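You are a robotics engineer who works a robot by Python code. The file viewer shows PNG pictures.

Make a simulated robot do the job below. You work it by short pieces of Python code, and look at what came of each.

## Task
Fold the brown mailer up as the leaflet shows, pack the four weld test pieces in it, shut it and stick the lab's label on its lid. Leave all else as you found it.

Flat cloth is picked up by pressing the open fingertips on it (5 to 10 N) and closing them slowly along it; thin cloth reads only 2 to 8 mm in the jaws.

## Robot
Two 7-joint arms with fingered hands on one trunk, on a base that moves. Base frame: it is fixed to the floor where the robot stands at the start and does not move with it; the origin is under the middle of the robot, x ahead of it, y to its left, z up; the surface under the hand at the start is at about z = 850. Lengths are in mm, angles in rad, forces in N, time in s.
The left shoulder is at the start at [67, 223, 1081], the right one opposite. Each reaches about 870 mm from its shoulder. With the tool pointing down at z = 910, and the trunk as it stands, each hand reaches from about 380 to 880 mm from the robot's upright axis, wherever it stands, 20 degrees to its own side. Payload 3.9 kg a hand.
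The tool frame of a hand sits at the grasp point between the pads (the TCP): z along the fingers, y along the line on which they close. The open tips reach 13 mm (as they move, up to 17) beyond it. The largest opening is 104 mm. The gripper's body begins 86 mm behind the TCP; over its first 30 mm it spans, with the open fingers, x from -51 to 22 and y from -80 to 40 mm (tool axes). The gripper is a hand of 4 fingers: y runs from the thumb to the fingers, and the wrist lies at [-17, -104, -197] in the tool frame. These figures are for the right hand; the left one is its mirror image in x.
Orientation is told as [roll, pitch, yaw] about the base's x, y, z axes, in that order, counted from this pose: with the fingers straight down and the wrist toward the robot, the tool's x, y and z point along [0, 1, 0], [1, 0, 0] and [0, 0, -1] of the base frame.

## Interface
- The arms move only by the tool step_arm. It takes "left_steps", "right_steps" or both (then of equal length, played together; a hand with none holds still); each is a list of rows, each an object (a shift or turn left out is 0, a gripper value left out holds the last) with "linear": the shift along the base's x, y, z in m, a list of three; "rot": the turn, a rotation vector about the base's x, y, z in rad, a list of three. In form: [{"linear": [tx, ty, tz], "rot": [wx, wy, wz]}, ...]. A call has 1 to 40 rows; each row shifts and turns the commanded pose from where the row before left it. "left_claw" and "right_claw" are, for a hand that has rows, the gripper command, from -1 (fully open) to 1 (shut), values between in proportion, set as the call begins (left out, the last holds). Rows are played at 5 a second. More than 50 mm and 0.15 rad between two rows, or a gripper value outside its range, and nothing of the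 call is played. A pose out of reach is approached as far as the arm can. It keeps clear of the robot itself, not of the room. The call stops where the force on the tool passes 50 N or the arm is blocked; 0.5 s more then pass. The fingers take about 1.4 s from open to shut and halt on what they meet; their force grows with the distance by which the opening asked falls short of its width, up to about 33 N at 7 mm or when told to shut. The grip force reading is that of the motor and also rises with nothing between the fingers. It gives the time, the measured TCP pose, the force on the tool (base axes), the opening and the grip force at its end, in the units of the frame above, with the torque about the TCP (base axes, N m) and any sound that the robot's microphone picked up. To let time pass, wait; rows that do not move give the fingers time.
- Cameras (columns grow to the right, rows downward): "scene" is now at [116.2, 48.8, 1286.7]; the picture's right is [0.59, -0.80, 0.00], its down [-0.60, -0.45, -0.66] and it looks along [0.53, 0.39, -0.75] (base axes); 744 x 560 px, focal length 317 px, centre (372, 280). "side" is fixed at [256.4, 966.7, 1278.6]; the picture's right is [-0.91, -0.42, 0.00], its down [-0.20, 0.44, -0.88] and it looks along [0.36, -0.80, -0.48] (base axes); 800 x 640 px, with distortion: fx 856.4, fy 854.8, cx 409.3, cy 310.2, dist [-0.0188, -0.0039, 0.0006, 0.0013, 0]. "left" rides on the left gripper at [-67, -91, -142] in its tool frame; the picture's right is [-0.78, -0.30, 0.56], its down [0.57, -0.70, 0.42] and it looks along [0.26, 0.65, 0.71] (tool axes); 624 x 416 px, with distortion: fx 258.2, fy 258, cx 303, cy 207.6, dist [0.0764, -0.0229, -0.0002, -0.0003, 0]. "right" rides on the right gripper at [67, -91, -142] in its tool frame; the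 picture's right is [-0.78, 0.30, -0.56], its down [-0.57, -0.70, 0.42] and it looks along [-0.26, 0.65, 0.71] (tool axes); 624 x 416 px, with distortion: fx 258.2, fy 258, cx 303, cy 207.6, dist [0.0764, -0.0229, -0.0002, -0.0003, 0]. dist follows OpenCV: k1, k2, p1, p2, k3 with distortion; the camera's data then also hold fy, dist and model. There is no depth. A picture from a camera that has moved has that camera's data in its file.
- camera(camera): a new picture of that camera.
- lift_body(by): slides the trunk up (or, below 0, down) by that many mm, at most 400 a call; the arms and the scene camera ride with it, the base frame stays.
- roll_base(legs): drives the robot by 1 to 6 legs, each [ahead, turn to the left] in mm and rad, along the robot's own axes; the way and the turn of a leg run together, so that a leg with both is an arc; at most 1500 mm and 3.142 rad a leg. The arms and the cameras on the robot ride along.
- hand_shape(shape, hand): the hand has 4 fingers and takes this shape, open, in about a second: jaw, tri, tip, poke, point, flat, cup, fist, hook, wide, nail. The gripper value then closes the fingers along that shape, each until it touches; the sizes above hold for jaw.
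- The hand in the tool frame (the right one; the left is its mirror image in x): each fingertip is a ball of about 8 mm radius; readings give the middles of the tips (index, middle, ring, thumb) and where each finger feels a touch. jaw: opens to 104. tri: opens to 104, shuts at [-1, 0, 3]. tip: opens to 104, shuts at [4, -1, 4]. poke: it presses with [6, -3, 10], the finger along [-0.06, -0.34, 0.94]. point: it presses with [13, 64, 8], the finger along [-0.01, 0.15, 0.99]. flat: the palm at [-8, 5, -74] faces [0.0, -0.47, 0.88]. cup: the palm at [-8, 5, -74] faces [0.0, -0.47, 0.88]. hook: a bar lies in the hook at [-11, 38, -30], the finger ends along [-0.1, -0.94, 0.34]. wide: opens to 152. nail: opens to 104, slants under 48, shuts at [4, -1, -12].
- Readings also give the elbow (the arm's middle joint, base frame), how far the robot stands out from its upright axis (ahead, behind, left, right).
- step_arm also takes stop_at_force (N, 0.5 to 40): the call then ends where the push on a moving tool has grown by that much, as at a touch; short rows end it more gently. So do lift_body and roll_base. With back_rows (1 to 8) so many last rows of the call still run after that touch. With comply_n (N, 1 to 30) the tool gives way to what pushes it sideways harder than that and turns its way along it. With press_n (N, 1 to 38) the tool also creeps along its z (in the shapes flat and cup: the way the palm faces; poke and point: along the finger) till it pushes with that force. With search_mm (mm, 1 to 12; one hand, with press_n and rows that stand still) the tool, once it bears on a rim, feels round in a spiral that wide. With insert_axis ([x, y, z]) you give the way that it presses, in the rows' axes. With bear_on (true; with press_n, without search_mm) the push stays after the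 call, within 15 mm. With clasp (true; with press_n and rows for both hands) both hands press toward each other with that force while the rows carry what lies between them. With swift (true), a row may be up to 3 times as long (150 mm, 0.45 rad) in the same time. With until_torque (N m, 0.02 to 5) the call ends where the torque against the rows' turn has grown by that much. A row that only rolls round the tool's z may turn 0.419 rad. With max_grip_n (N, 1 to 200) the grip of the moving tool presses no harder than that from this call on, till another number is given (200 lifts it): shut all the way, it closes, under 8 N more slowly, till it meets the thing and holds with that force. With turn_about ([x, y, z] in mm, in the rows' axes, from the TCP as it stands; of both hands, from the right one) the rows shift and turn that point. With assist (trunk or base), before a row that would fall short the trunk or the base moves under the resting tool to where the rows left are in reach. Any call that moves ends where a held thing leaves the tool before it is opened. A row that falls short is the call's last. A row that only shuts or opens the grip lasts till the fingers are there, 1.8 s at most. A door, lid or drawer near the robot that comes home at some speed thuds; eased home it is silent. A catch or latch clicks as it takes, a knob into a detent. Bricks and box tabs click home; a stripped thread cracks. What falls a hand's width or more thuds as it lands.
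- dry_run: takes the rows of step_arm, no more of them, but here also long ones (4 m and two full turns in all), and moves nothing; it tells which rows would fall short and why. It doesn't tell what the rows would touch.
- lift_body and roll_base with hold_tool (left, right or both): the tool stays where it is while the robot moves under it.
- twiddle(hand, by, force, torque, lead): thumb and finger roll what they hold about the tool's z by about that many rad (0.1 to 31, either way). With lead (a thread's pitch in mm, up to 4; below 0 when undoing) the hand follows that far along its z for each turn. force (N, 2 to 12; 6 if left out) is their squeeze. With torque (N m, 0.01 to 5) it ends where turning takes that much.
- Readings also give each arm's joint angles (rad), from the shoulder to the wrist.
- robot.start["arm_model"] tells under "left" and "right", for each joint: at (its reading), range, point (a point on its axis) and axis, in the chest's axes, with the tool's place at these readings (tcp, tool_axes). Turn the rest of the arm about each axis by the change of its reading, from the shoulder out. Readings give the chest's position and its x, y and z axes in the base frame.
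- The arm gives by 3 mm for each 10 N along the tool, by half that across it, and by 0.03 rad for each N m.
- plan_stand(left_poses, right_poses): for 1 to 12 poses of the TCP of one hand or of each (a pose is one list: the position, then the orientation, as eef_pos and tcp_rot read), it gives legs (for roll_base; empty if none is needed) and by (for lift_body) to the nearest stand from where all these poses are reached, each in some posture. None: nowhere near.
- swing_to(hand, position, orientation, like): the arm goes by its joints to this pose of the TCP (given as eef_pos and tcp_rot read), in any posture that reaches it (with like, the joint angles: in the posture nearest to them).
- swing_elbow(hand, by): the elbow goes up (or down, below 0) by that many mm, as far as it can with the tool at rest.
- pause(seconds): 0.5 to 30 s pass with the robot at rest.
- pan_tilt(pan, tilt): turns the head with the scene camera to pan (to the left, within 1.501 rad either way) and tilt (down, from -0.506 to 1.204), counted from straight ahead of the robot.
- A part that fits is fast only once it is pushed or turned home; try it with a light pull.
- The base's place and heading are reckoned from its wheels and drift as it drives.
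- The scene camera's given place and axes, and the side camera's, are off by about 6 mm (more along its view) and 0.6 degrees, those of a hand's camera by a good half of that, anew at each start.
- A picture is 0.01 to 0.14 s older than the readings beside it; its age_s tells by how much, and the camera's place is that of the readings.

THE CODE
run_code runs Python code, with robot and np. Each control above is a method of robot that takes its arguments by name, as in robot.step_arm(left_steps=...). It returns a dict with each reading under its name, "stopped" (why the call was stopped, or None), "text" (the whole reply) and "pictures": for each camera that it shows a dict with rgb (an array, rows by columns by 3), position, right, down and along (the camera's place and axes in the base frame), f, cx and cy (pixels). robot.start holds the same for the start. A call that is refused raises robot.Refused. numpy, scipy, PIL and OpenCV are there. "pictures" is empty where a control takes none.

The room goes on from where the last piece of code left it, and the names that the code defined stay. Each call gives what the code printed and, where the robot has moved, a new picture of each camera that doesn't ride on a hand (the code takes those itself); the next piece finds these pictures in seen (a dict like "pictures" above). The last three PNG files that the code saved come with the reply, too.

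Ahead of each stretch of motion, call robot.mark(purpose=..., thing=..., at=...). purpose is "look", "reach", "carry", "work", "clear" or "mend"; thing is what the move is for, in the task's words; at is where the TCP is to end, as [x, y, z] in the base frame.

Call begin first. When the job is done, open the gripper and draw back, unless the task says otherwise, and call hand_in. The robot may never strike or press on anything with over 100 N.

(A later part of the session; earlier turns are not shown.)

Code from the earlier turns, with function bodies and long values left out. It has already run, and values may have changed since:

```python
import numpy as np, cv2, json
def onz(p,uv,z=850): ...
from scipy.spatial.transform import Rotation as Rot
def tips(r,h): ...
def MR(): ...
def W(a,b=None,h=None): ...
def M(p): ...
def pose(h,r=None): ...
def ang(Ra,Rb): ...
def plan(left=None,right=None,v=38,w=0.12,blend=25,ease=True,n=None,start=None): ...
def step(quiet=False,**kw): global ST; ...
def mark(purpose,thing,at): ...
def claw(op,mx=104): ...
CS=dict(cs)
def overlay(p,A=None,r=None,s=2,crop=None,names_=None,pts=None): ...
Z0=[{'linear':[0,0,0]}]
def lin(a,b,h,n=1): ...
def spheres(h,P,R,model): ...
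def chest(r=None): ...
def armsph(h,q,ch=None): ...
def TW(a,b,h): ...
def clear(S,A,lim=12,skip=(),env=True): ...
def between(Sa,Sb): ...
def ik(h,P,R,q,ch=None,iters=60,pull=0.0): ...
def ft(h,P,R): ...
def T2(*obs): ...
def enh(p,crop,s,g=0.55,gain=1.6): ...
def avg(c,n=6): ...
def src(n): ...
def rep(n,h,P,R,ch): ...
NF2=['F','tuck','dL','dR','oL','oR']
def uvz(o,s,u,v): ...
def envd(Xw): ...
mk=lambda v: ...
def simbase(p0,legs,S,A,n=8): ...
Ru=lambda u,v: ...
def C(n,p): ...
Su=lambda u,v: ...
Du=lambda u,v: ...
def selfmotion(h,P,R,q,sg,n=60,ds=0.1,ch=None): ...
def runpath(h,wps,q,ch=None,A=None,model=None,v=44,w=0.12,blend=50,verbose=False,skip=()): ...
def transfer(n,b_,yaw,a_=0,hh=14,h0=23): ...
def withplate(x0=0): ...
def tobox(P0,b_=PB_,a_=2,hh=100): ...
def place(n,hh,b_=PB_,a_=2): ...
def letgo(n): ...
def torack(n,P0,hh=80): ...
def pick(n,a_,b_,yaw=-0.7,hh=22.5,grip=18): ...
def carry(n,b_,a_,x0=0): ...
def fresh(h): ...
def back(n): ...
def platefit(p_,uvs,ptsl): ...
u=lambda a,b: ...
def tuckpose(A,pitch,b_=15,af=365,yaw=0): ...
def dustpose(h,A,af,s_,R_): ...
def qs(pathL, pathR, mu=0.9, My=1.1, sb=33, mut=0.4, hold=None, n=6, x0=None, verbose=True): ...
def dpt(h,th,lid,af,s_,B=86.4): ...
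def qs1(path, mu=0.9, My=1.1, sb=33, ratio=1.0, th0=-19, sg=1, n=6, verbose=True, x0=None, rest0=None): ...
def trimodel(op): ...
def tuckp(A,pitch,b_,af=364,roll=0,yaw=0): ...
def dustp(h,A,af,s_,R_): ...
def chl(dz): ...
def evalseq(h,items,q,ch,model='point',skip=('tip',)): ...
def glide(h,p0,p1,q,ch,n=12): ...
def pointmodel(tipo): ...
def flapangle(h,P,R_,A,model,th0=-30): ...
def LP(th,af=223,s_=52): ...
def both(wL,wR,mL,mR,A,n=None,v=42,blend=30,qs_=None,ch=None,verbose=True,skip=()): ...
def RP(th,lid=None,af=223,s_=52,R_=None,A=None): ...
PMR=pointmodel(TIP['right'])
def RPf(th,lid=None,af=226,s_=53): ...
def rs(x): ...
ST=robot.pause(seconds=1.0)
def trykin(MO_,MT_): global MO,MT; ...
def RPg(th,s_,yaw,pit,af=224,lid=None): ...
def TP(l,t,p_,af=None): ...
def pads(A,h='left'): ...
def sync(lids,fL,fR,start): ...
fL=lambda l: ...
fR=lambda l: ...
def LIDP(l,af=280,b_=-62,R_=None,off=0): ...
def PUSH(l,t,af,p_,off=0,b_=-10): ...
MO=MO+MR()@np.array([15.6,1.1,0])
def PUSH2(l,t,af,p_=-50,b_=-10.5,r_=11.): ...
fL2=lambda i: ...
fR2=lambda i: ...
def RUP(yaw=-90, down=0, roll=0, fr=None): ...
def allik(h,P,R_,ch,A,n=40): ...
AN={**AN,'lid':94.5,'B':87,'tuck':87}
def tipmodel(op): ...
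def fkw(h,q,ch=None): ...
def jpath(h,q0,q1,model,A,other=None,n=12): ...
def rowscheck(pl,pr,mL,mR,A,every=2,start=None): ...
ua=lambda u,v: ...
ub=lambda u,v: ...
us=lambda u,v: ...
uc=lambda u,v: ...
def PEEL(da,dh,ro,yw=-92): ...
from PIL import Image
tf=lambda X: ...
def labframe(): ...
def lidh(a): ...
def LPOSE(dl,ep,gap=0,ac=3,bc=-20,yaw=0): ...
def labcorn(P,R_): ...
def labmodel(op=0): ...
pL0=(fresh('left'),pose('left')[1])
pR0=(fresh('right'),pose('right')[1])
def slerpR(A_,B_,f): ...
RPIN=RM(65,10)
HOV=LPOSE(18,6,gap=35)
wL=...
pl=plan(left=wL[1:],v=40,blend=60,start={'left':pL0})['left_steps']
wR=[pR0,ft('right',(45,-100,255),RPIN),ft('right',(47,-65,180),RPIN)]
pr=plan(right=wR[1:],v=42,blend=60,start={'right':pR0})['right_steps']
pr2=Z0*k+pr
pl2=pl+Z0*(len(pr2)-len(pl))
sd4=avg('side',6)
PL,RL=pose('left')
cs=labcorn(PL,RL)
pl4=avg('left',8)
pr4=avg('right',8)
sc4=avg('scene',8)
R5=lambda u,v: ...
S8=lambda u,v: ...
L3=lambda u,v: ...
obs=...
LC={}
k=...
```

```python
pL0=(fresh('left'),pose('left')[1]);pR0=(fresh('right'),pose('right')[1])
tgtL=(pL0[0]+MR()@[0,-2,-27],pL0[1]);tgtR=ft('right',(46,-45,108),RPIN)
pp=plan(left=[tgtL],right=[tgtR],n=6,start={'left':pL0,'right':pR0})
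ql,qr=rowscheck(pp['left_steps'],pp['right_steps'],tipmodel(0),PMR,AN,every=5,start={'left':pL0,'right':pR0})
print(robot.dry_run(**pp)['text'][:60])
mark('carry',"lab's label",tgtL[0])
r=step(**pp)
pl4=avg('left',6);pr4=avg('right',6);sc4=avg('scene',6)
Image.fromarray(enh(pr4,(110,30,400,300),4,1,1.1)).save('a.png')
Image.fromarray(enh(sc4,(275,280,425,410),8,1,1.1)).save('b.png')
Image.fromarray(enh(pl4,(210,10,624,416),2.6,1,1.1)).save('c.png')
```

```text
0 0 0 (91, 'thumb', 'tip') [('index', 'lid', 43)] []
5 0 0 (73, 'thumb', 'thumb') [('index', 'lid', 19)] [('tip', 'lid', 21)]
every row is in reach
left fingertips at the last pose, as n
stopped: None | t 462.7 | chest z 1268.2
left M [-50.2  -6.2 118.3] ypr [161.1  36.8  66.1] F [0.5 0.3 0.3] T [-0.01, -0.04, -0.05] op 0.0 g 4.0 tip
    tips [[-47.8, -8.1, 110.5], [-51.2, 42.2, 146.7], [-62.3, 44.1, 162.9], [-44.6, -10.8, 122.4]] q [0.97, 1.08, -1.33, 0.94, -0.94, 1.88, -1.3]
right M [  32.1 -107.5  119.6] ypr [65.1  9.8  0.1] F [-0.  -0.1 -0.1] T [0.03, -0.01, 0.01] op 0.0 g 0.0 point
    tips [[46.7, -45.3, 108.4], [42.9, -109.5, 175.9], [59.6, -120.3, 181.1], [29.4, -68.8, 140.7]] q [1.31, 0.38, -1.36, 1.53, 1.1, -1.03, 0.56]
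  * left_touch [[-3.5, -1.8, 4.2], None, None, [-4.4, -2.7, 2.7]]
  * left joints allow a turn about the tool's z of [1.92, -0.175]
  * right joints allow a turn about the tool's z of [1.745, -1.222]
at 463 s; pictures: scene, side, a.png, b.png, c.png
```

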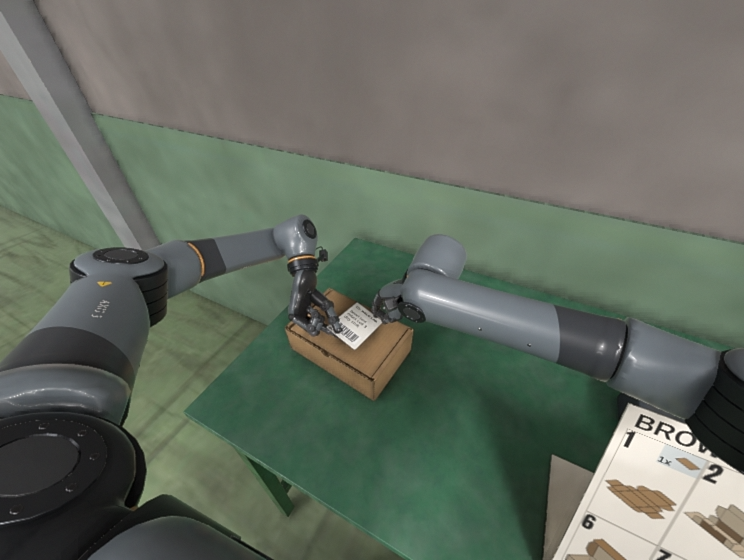

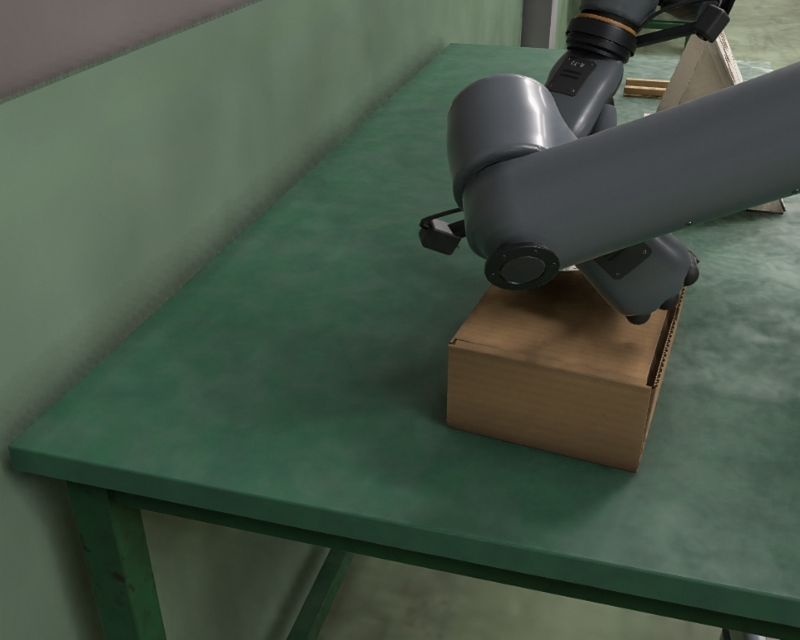

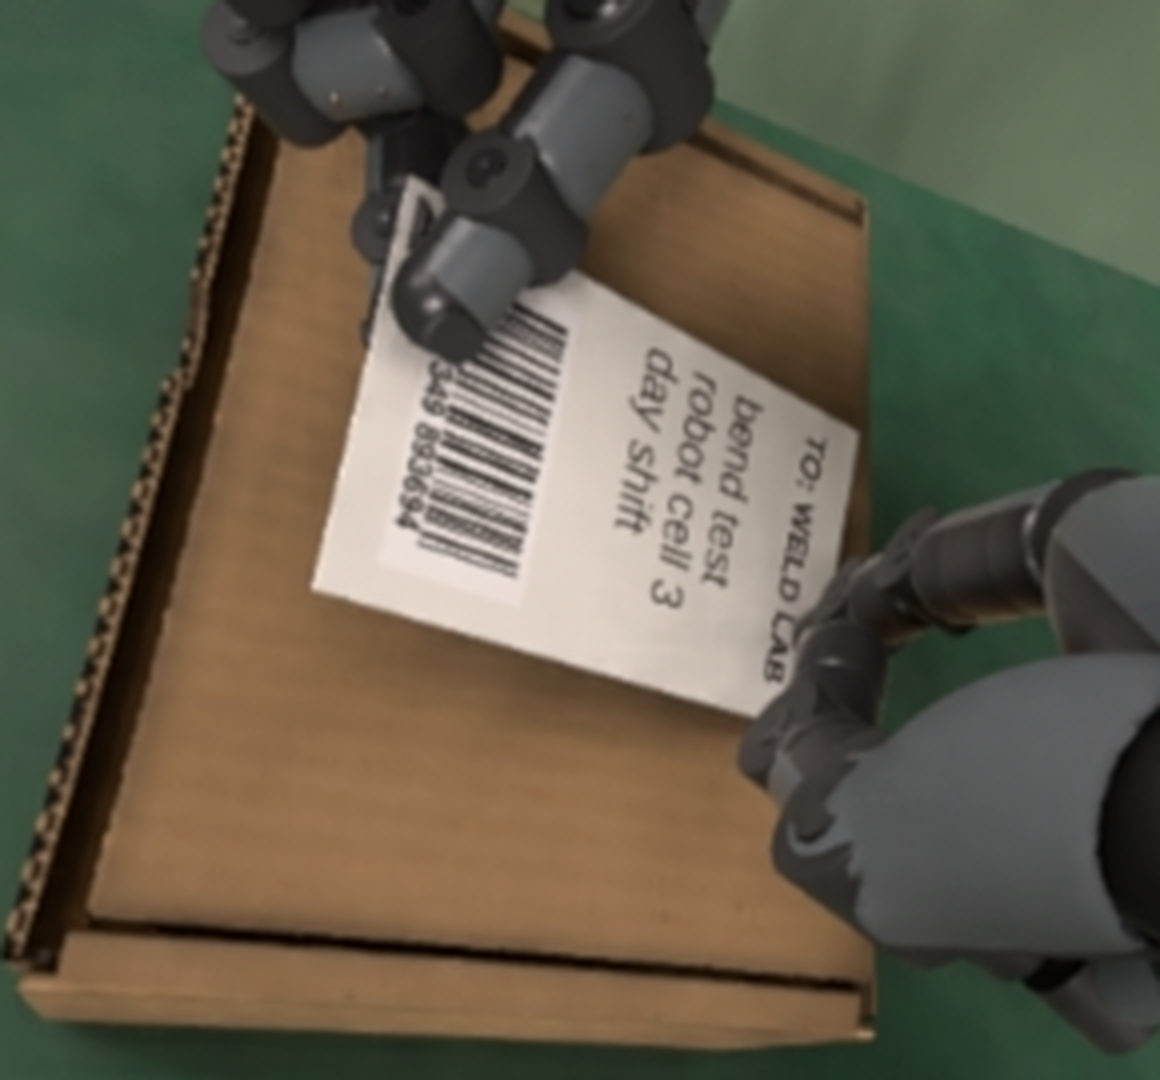

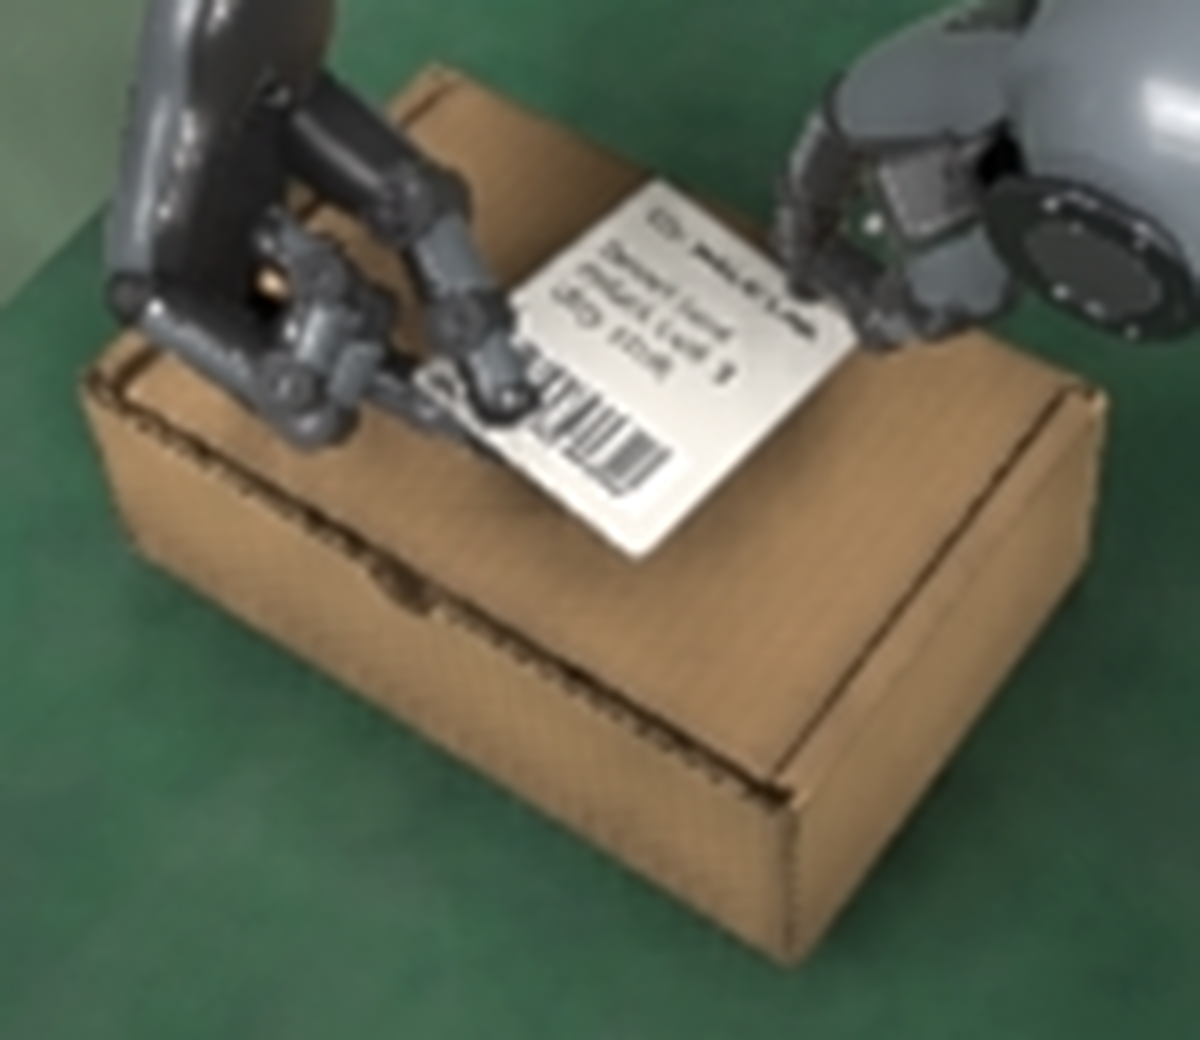

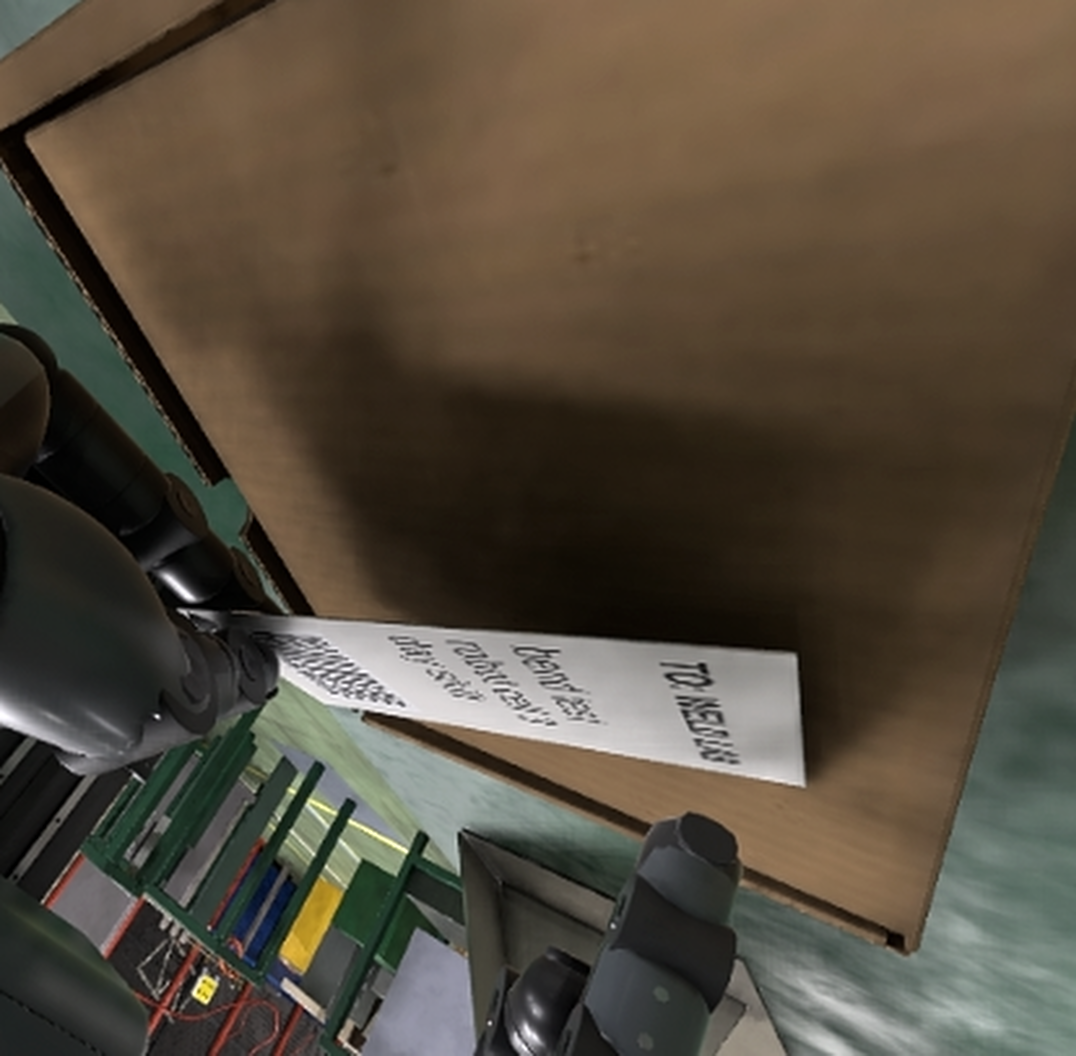

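```python
mark('work',"lab's label",ft('right',(46,-45,88),RPIN)[0])
r=step(right_steps=lin(-0.3,0,-4.5,2)+lin(0,0,-3,2)+lin(0,0,-1.5,6),left_steps=lin(0,0,-2,3)+lin(0,0,-1,1)+Z0*6,stop_at_force=1.8)
pl4=avg('left',4);pr4=avg('right',4);sc4=avg('scene',4)
Image.fromarray(enh(pr4,(110,30,400,300),4,1,1.1)).save('a.png')
Image.fromarray(enh(sc4,(275,280,425,410),8,1,1.1)).save('b.png')
Image.fromarray(enh(pl4,(210,10,624,416),2.6,1,1.1)).save('c.png')
```

```text
stopped: stopped in row 6 (right hand): the force on the tool changed by as much as was asked; the commanded pose now lies on the row's line, as far along as the tool got | t 464.4 | chest z 1268.1
left M [-49.7  -5.  110.6] ypr [161.2  37.   66. ] F [ 0.7 -1.5  0.2] T [-0.01, 0.02, 0.0] op 0.0 g 4.6 tip
    tips [[-47.3, -6.9, 102.8], [-51.0, 43.4, 139.0], [-62.2, 45.2, 155.2], [-44.1, -9.6, 114.7]] q [0.96, 1.07, -1.33, 0.92, -0.94, 1.87, -1.32]
right M [  32.9 -107.7  105.3] ypr [65.   9.7  0.1] F [ 0.4 -0.4  1.2] T [0.06, 0.0, -0.01] op 0.0 g 0.0 point
    tips [[47.7, -45.4, 94.3], [43.7, -109.8, 161.6], [60.4, -120.6, 166.8], [30.2, -69.0, 126.4]] q [1.29, 0.37, -1.38, 1.51, 1.08, -1.01, 0.56]
  * left_touch [[-2.8, -1.3, 3.0], None, None, [-3.3, -3.5, 2.7]]
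  * right_touch [[17.8, 68.9, 5.5], None, None, None]
  * left joints allow a turn about the tool's z of [1.92, -0.175]
  * right joints allow a turn about the tool's z of [1.745, -1.047]
  * stopped in row 6 (right hand) the force on the tool changed by as much as was asked; the commanded pose now lies on the row's line, as far along as the tool got
at 464 s; pictures: scene, side, a.png, b.png, c.png
```

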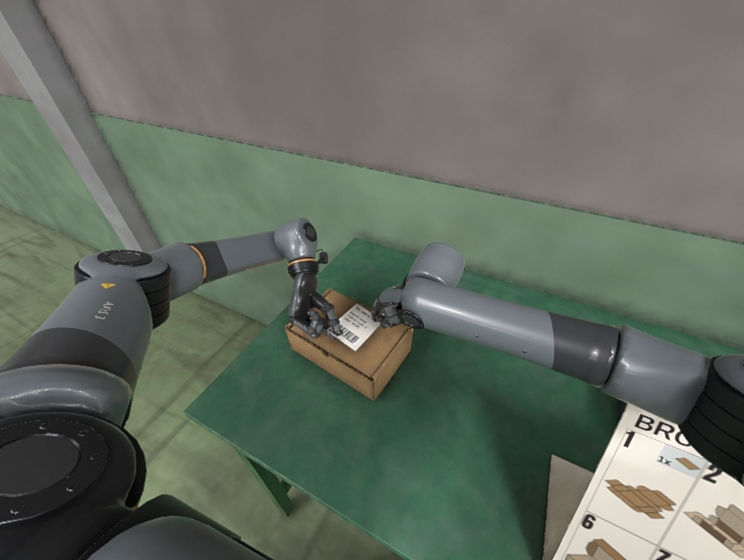

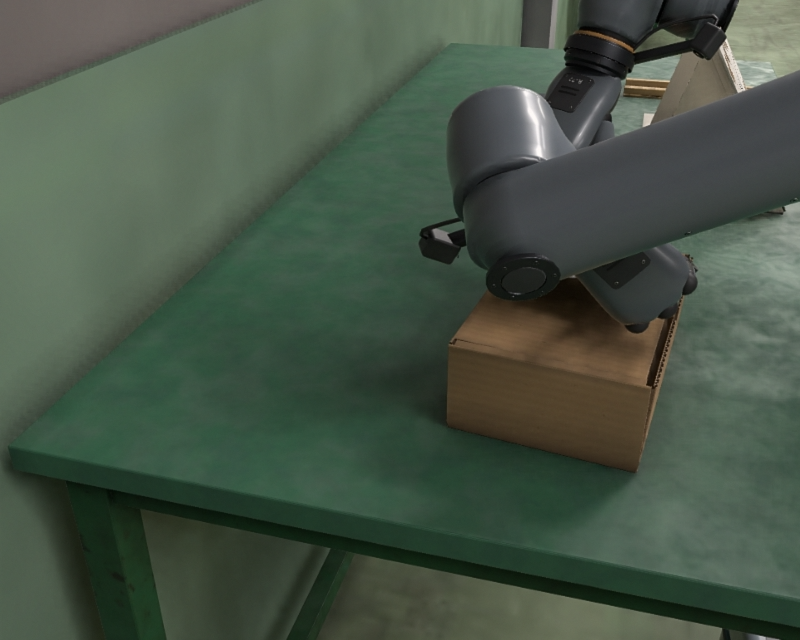

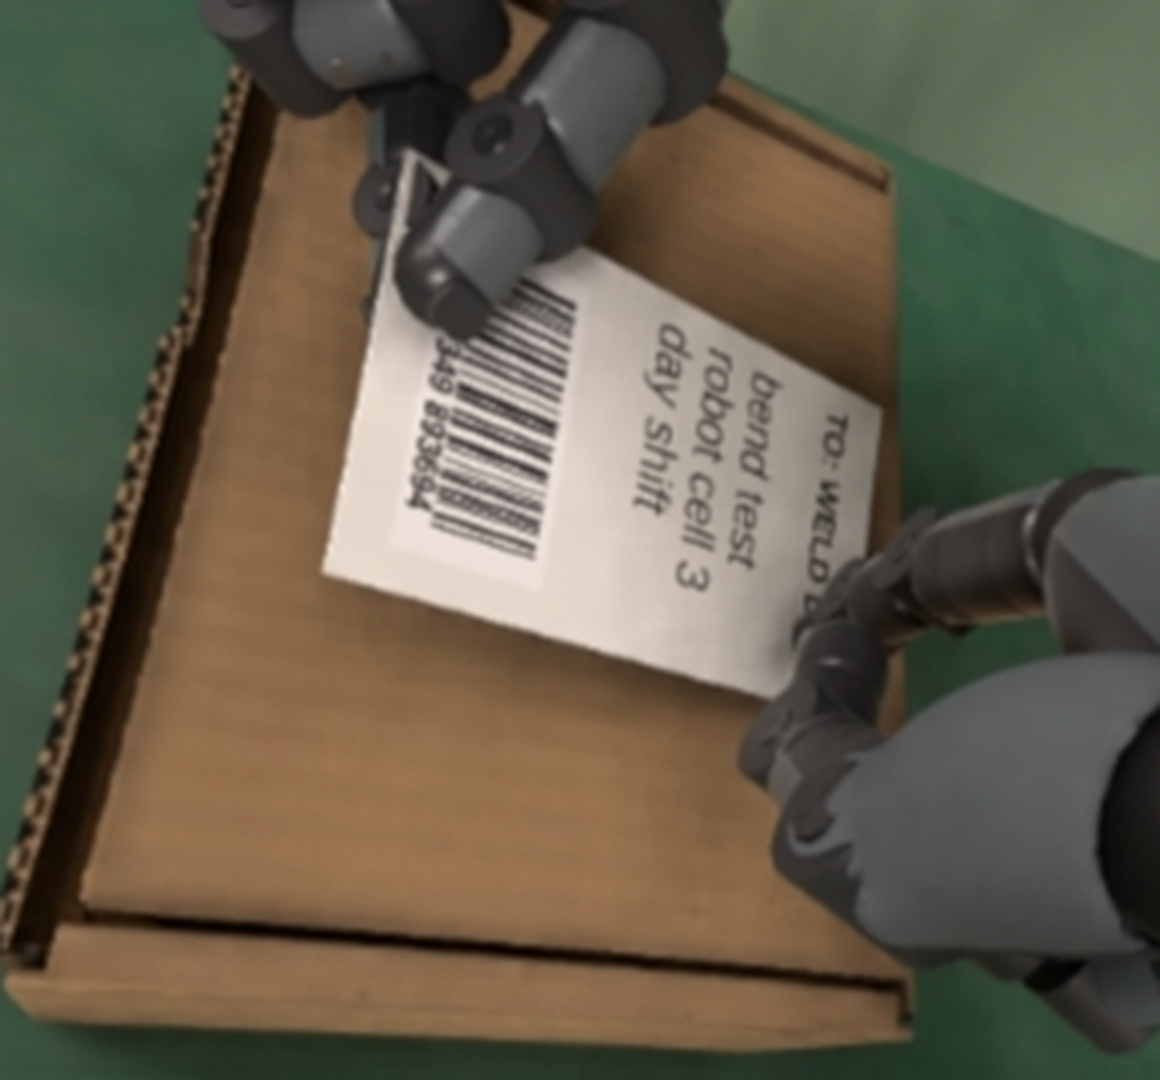

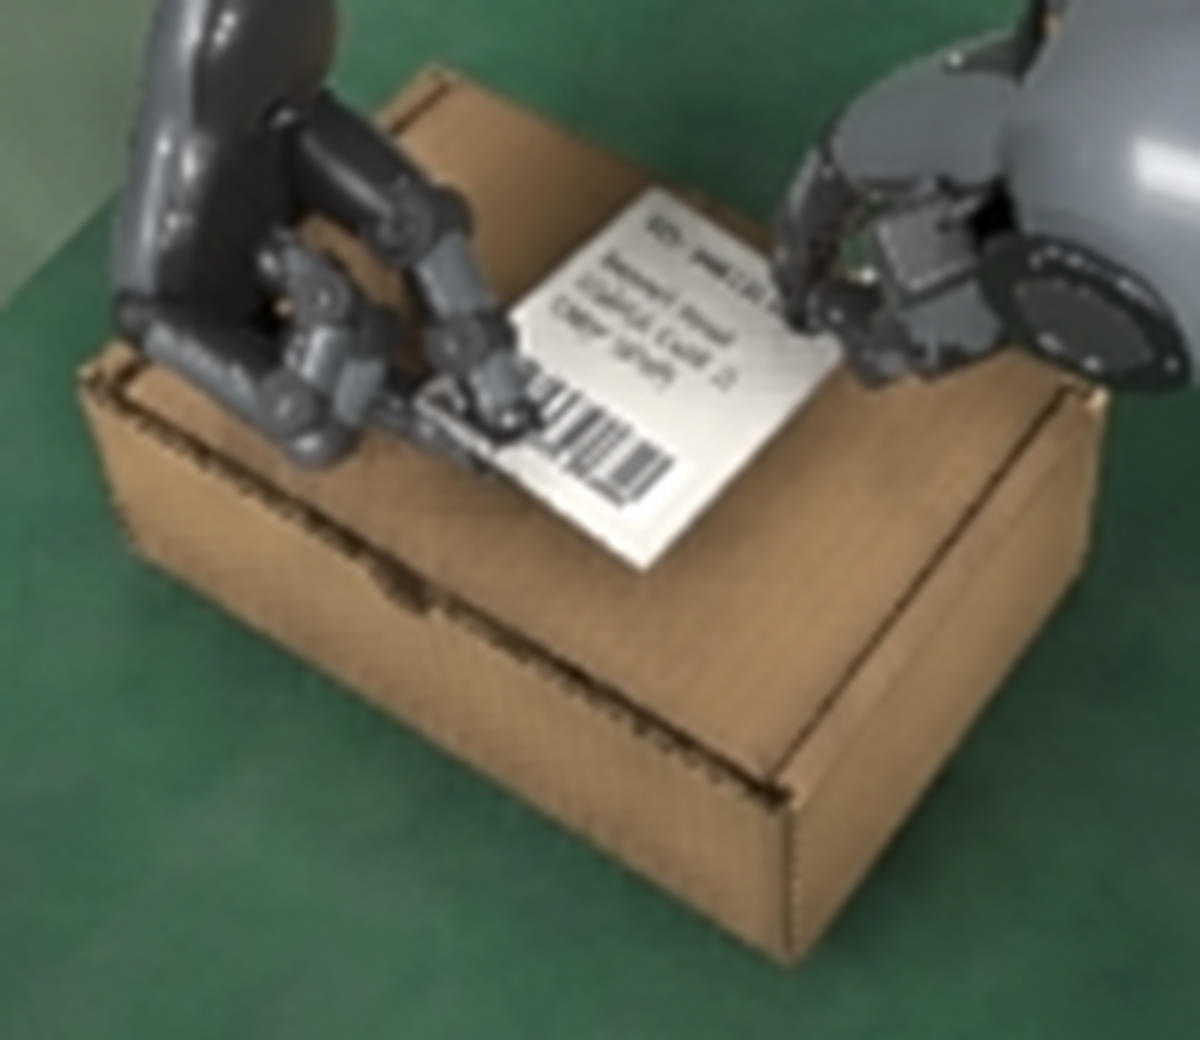

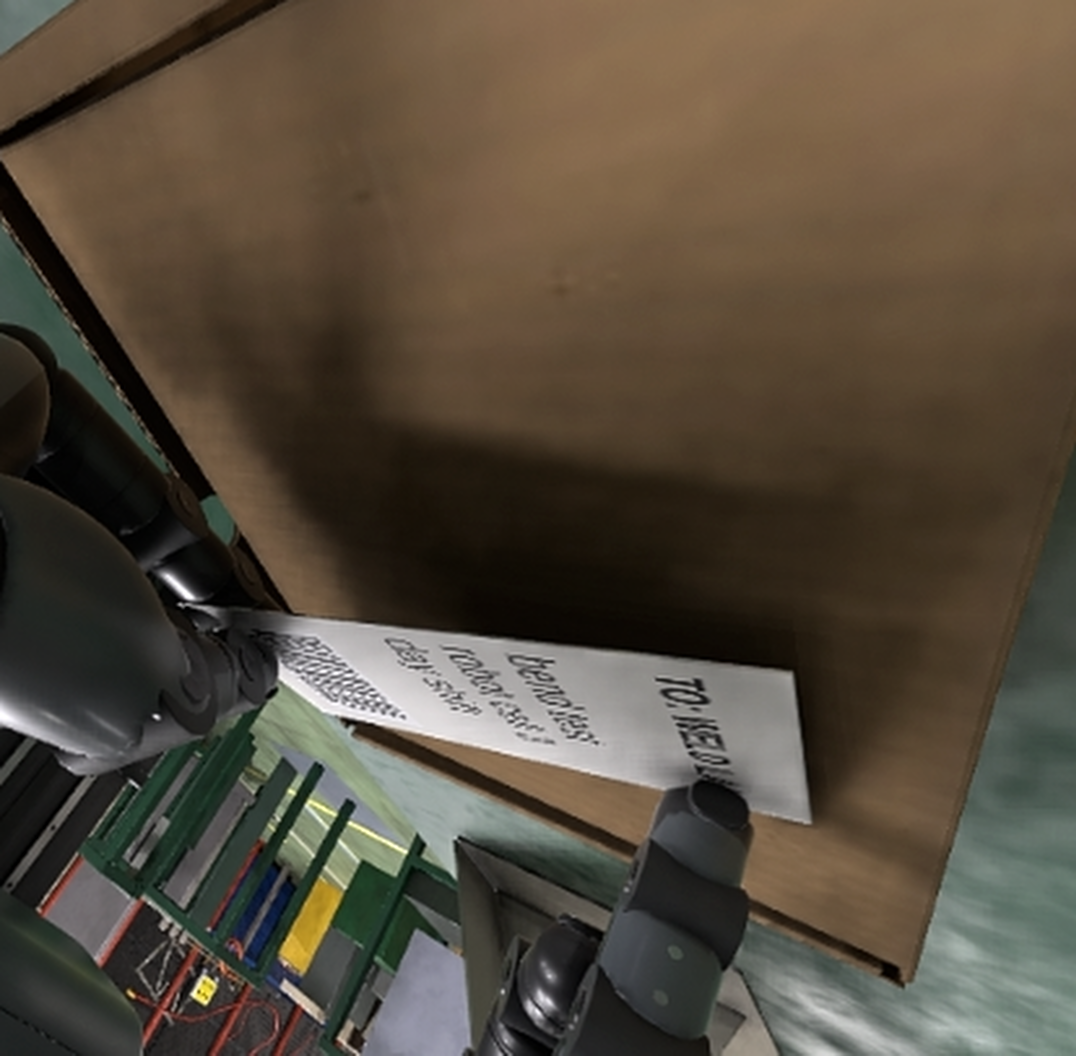

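```python
r=step(right_steps=Z0*2,press_n=2.5,bear_on=True,insert_axis=[0,0,-1])
pL0=(fresh('left'),pose('left')[1])
mark('clear',"lab's label",pL0[0]+MR()@[-30,30,12])
r=step(left_steps=Z0*1+lin(-3,1,0.5,1)+lin(-6,3,1,2)+lin(-7,8,3,1)+lin(-5,9,4,1)+lin(-3,6,3,1),left_claw=claw(13))
pl4=avg('left',4);pr4=avg('right',4);sc4=avg('scene',4)
Image.fromarray(enh(pr4,(110,30,400,300),4,1,1.1)).save('a.png')
Image.fromarray(enh(sc4,(275,280,425,410),8,1,1.1)).save('b.png')
Image.fromarray(enh(pl4,(210,10,624,416),2.6,1,1.1)).save('c.png')
```

```text
stopped: None | t 465.1 | chest z 1268.2
left M [-49.7  -5.  110.8] ypr [161.2  37.   66. ] F [ 0.3 -0.3 -1.2] T [-0.02, -0.01, 0.06] op 0.0 g 4.6 tip
    tips [[-47.3, -6.9, 103.0], [-51.0, 43.4, 139.2], [-62.2, 45.2, 155.4], [-44.1, -9.6, 114.9]] q [0.96, 1.07, -1.33, 0.92, -0.94, 1.87, -1.32]
right M [  32.5 -107.1  105. ] ypr [65.   9.6  0.1] F [-0.7  0.1  0.6] T [0.12, -0.02, -0.02] op 96.3 g 0.1 point
    tips [[47.1, -45.0, 95.4], [43.2, -109.4, 161.3], [59.9, -120.2, 166.5], [29.8, -68.5, 126.2]] q [1.29, 0.37, -1.38, 1.51, 1.08, -1.0, 0.56]
  * left_mean force [0.38, -0.09, -0.13]
  * left_touch [[-2.8, -2.6, 3.0], None, None, [-4.9, -3.0, 3.5]]
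  * right_mean force [-0.02, -0.02, 1.56]
  * right_still pressing with 2.5
  * right_touch [[18.4, 67.8, 6.2], None, None, None]
  * right joints allow a turn about the tool's z of [1.745, -1.047]
stopped: None | t 467.8 | chest z 1268.1
left M [-79.5  26.8 124.1] ypr [161.2  37.   66. ] F [-0.1  0.3  1. ] T [0.01, -0.01, 0.02] op 13.1 g 0.1 tip
    tips [[-85.4, 28.4, 108.6], [-81.1, 67.0, 149.1], [-90.4, 69.8, 168.3], [-68.3, 19.6, 131.4]] q [0.93, 1.19, -1.31, 1.0, -0.94, 1.89, -1.35]
right M [  31.3 -107.3   98.3] ypr [65.   9.7  0.2] F [-0.6  0.7 -0.1] T [0.01, -0.02, 0.01] op 0.1 g 0.0 point
    tips [[45.5, -46.9, 88.2], [42.1, -109.5, 154.6], [58.9, -120.3, 159.8], [28.6, -68.7, 119.5]] q [1.28, 0.36, -1.38, 1.5, 1.07, -1.0, 0.56]
  * right_still pressing with 2.5
  * left joints allow a turn about the tool's z of [1.745, -0.175]
at 468 s; pictures: scene, side, a.png, b.png, c.png
```

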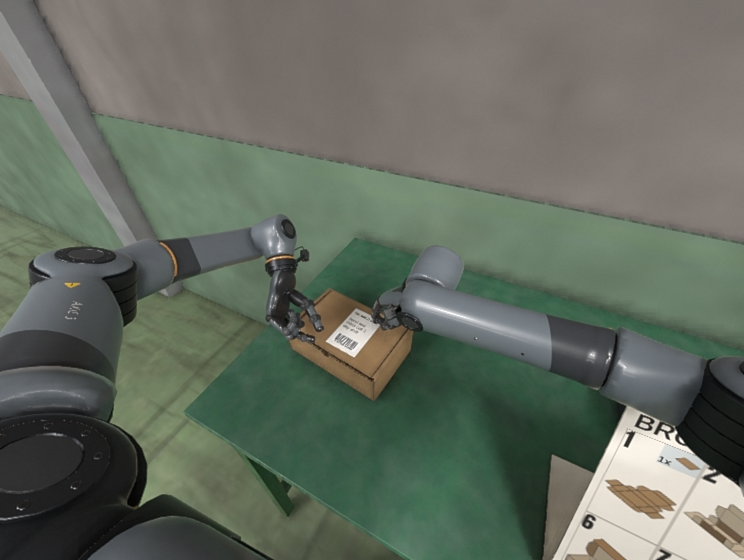

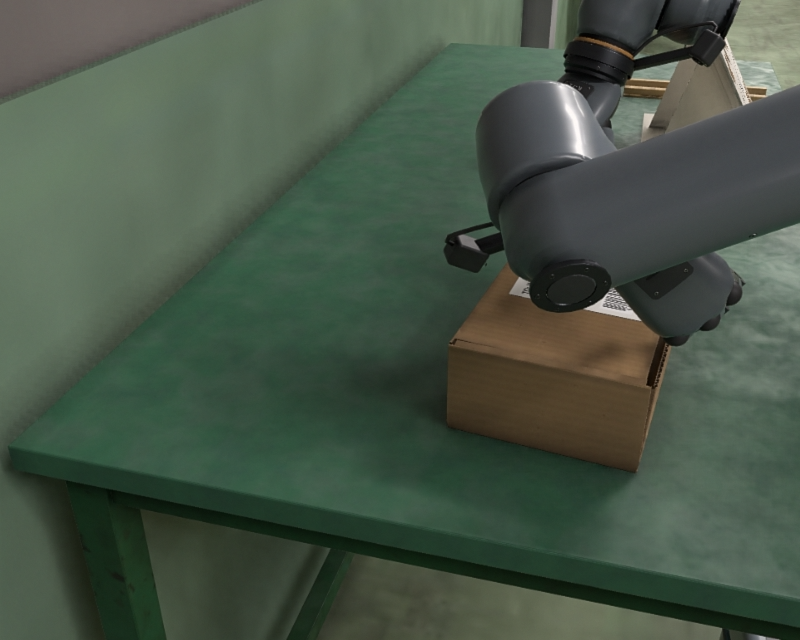

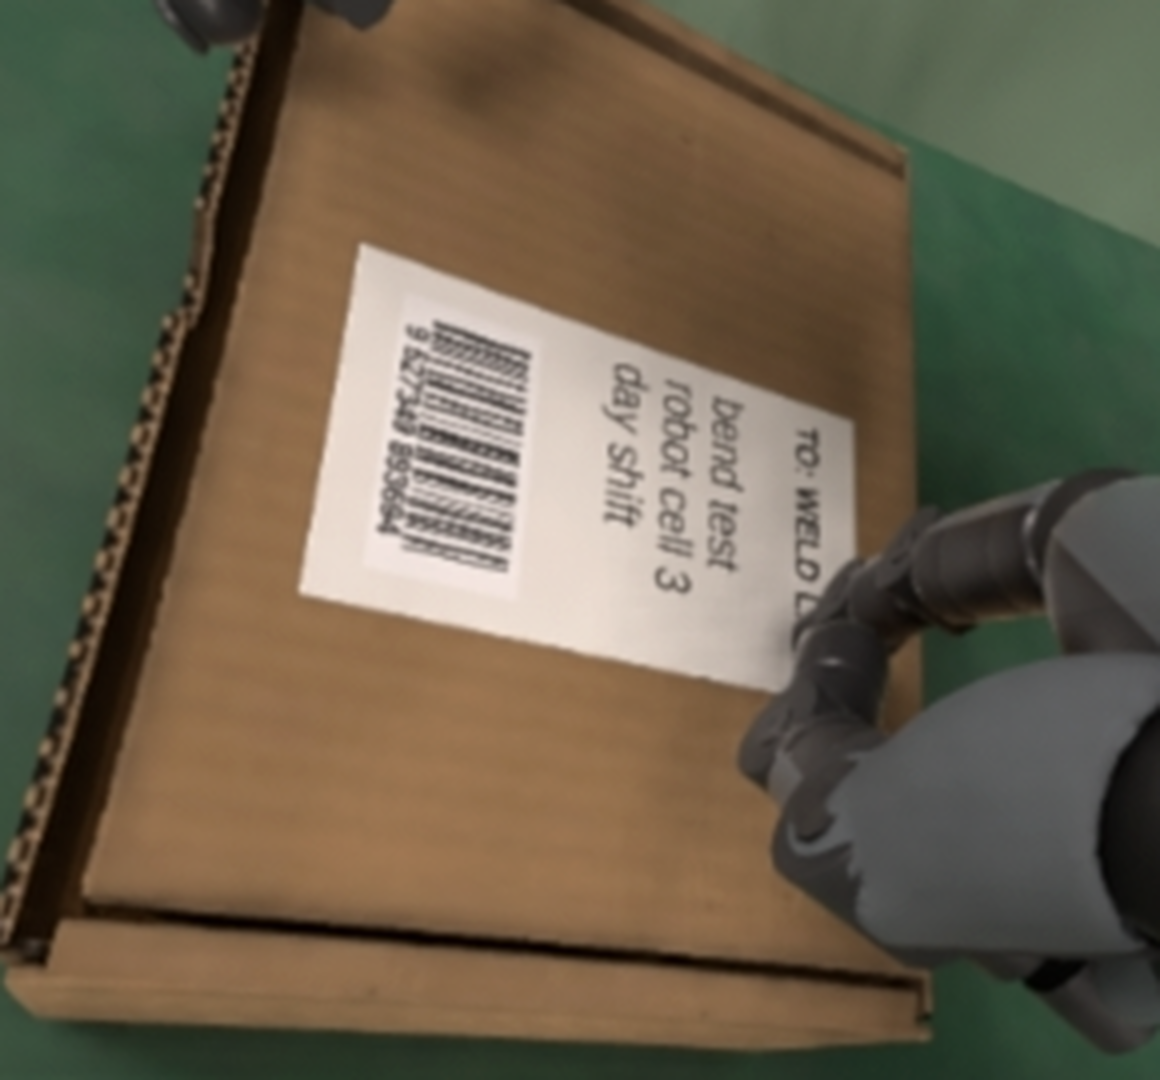

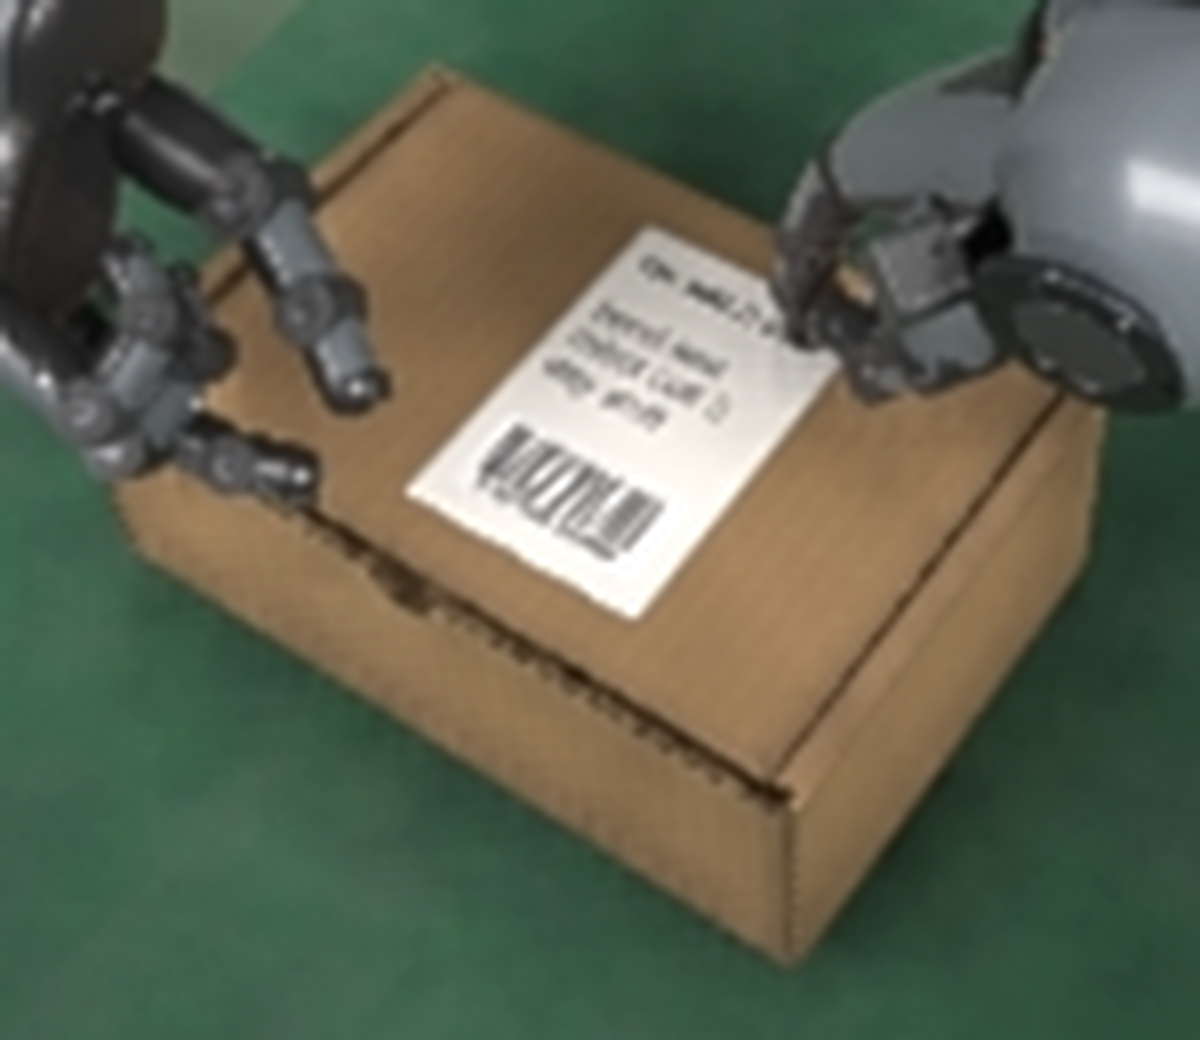

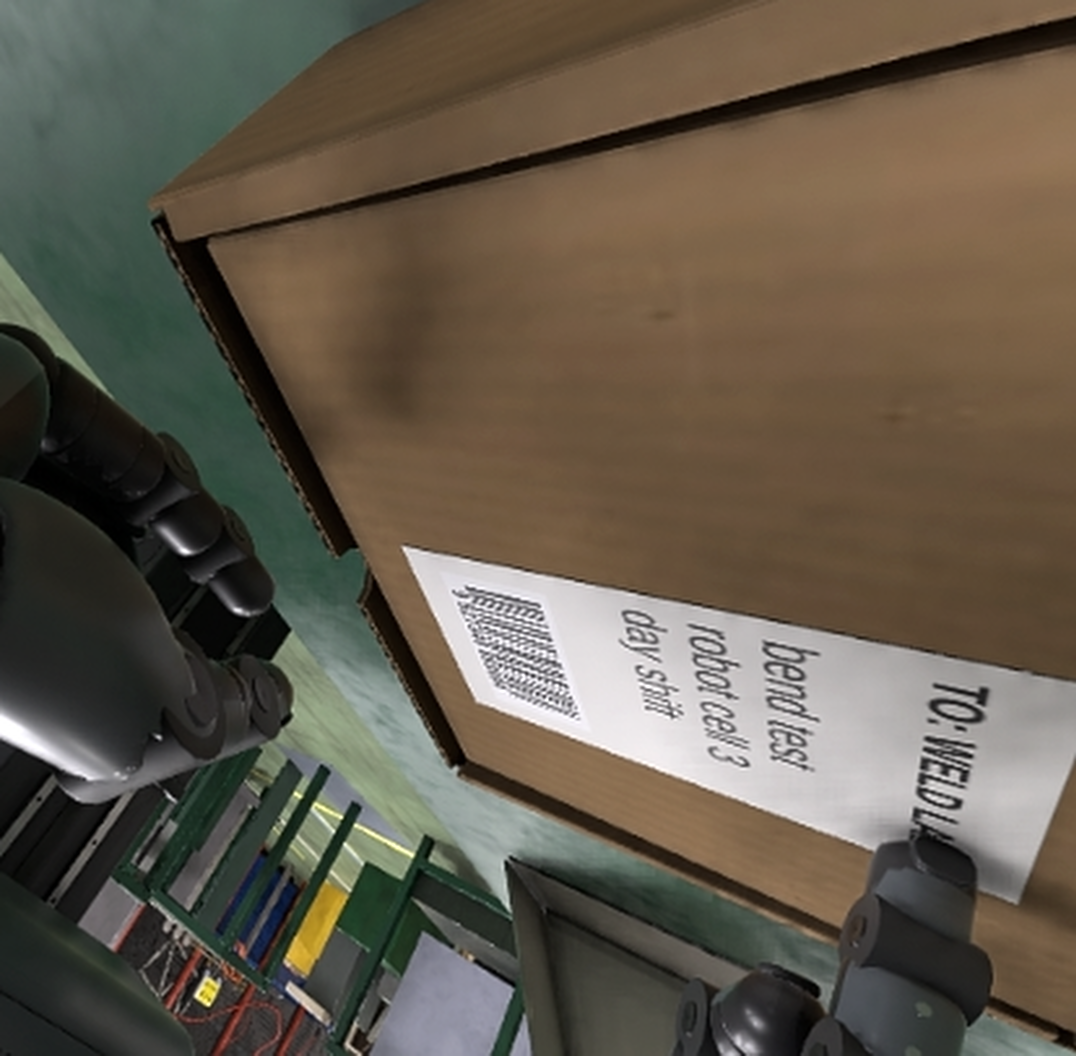

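```python
def onlid(p,uv):
    X=onz(p,uv,MO[2]+78.5)[0]
    for _ in range(3): X=onz(p,uv,MO[2]+lidh(M(X)[0])+0.3)[0]
    return M(X).round(1)
for k,uv in dict(FL=(361,243),FR=(300,594),BL=(853,420),lidFR=(84,900)).items(): print('right',k,onlid(pr4,uvz((110,30),4,*uv)))
for k,uv in dict(FL=(405,493),FR=(636,622),BL=(647,224),lidFR=(768,778)).items(): print('scene',k,onlid(sc4,uvz((275,280),8,*uv)))
for k,uv in dict(FL=(402,546),FR=(477,702),BR=(1019,903),lidFL=(208,240)).items(): print('left',k,onlid(pl4,uvz((210,10),2.6,*uv)))
pL0=(fresh('left'),pose('left')[1]);pR0=(fresh('right'),pose('right')[1])
def Rm(ax,deg): return MR()@Rot.from_rotvec(np.radians(deg)*np.array(ax,float)).as_matrix()@MR().T
tipsL=(tips(ST,'left')-pose('left')[0])@pose('left')[1];print(tipsL.round(1))
for d1,d2,d3 in((30,0,0),(40,0,0),(45,-20,0),(50,-25,-15),(55,-30,-20),(45,-35,-20)):
    R_=Rm([0,0,1],d3)@Rm([0,1,0],d2)@Rm([1,0,0],d1)@pL0[1]
    ti=tipsL@R_.T;low=ti[:,2].argmin();P=W(0,82,lidh(0)+8)-ti[low]
    q=glide('left',pL0,(P,R_),np.array(ST['left_joint angles']),chest())
    S={**spheres('left',P,R_,tipmodel(13)),**armsph('left',q)}
    Pr=ft('right',(40,10,88),RPIN);qr,_=ik('right',*Pr,ST['right_joint angles']);Sr={**spheres('right',*Pr,PMR),**armsph('right',qr)}
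    print((d1,d2,d3),round(np.degrees(ang(R_,pL0[1]))),'z',(MR().T@R_[:,2]*100).round(),M(P+ti).round().tolist(),q.round(2).tolist(),clear(S,AN,30)[:4],between(S,Sr))
```

```text
right FL [-53.3  20.4  76.8]
right FR [-52.1 -55.9  76.9]
right BL [60.6 22.5 80.6]
right lidFR [ -70.7 -110.4   76.2]
scene FL [-55.6  18.   76.7]
scene FR [-54.  -59.1  76.8]
scene BL [59.5 20.6 80.6]
scene lidFR [ -72.1 -113.    76.2]
left FL [-59.7  14.8  76.6]
left FR [-58.4 -62.1  76.7]
left BR [ 57.  -60.1  80.5]
left lidFL [-75.3 107.   76.1]
[[ -7.9  14.2   3.9]
 [ 10.9  -3.5 -46. ]
 [ 30.3  -7.3 -54.3]
 [ -0.5 -14.7   3.7]]
(30, 0, 0) 30 z [ -6. -65. -75.] [[0.0, 82.0, 86.0], [4.0, 95.0, 141.0], [-5.0, 88.0, 159.0], [17.0, 63.0, 102.0]] [1.2, 0.94, -1.47, 0.66, -1.29, 1.84, -1.21] [('index', 'lid', 1), ('index', 'sL', 15), ('index', 'iL', 15), ('thumb', 'lid', 16)] (40, 'thumb', 'index')
(40, 0, 0) 40 z [ -6. -51. -86.] [[0.0, 82.0, 86.0], [4.0, 86.0, 142.0], [-5.0, 75.0, 159.0], [17.0, 61.0, 98.0]] [1.23, 0.98, -1.49, 0.82, -1.39, 1.79, -1.03] [('index', 'lid', 1), ('thumb', 'lid', 12), ('index', 'dL', 20), ('index', 'sL', 20)] (38, 'thumb', 'index')
(45, -20, 0) 49 z [ 25. -44. -86.] [[0.0, 82.0, 86.0], [-15.0, 81.0, 140.0], [-29.0, 69.0, 152.0], [13.0, 60.0, 101.0]] [1.12, 1.28, -1.37, 1.33, -1.48, 1.43, -0.8] [('index', 'lid', 1), ('thumb', 'lid', 16), ('index', 'dL', 20), ('index', 'sL', 20)] (39, 'thumb', 'index')
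(50, -25, -15) 54 z [ 23. -43. -87.] [[0.0, 82.0, 86.0], [-21.0, 81.0, 139.0], [-38.0, 72.0, 148.0], [6.0, 57.0, 101.0]] [1.1, 1.35, -1.35, 1.47, -1.6, 1.33, -0.92] [('index', 'lid', 1), ('thumb', 'lid', 15), ('middle', 'sL', 17), ('middle', 'iL', 17)] (41, 'thumb', 'index')
(55, -30, -20) 60 z [ 31. -40. -86.] [[0.0, 82.0, 86.0], [-26.0, 80.0, 136.0], [-45.0, 72.0, 143.0], [3.0, 56.0, 100.0]] [1.06, 1.42, -1.33, 1.58, -1.69, 1.22, -0.88] [('index', 'lid', 1), ('thumb', 'lid', 14), ('middle', 'sL', 15), ('middle', 'iL', 15)] (42, 'thumb', 'index')
(45, -35, -20) 55 z [ 29. -57. -77.] [[0.0, 82.0, 86.0], [-27.0, 91.0, 135.0], [-47.0, 85.0, 142.0], [0.0, 58.0, 104.0]] [0.96, 1.46, -1.27, 1.52, -1.48, 1.13, -1.16] [('index', 'lid', 1), ('middle', 'oL', 8), ('middle', 'sL', 8), ('middle', 'iL', 8)] (46, 'thumb', 'index')
at 468 s; pictures: none, as the robot has not moved
```

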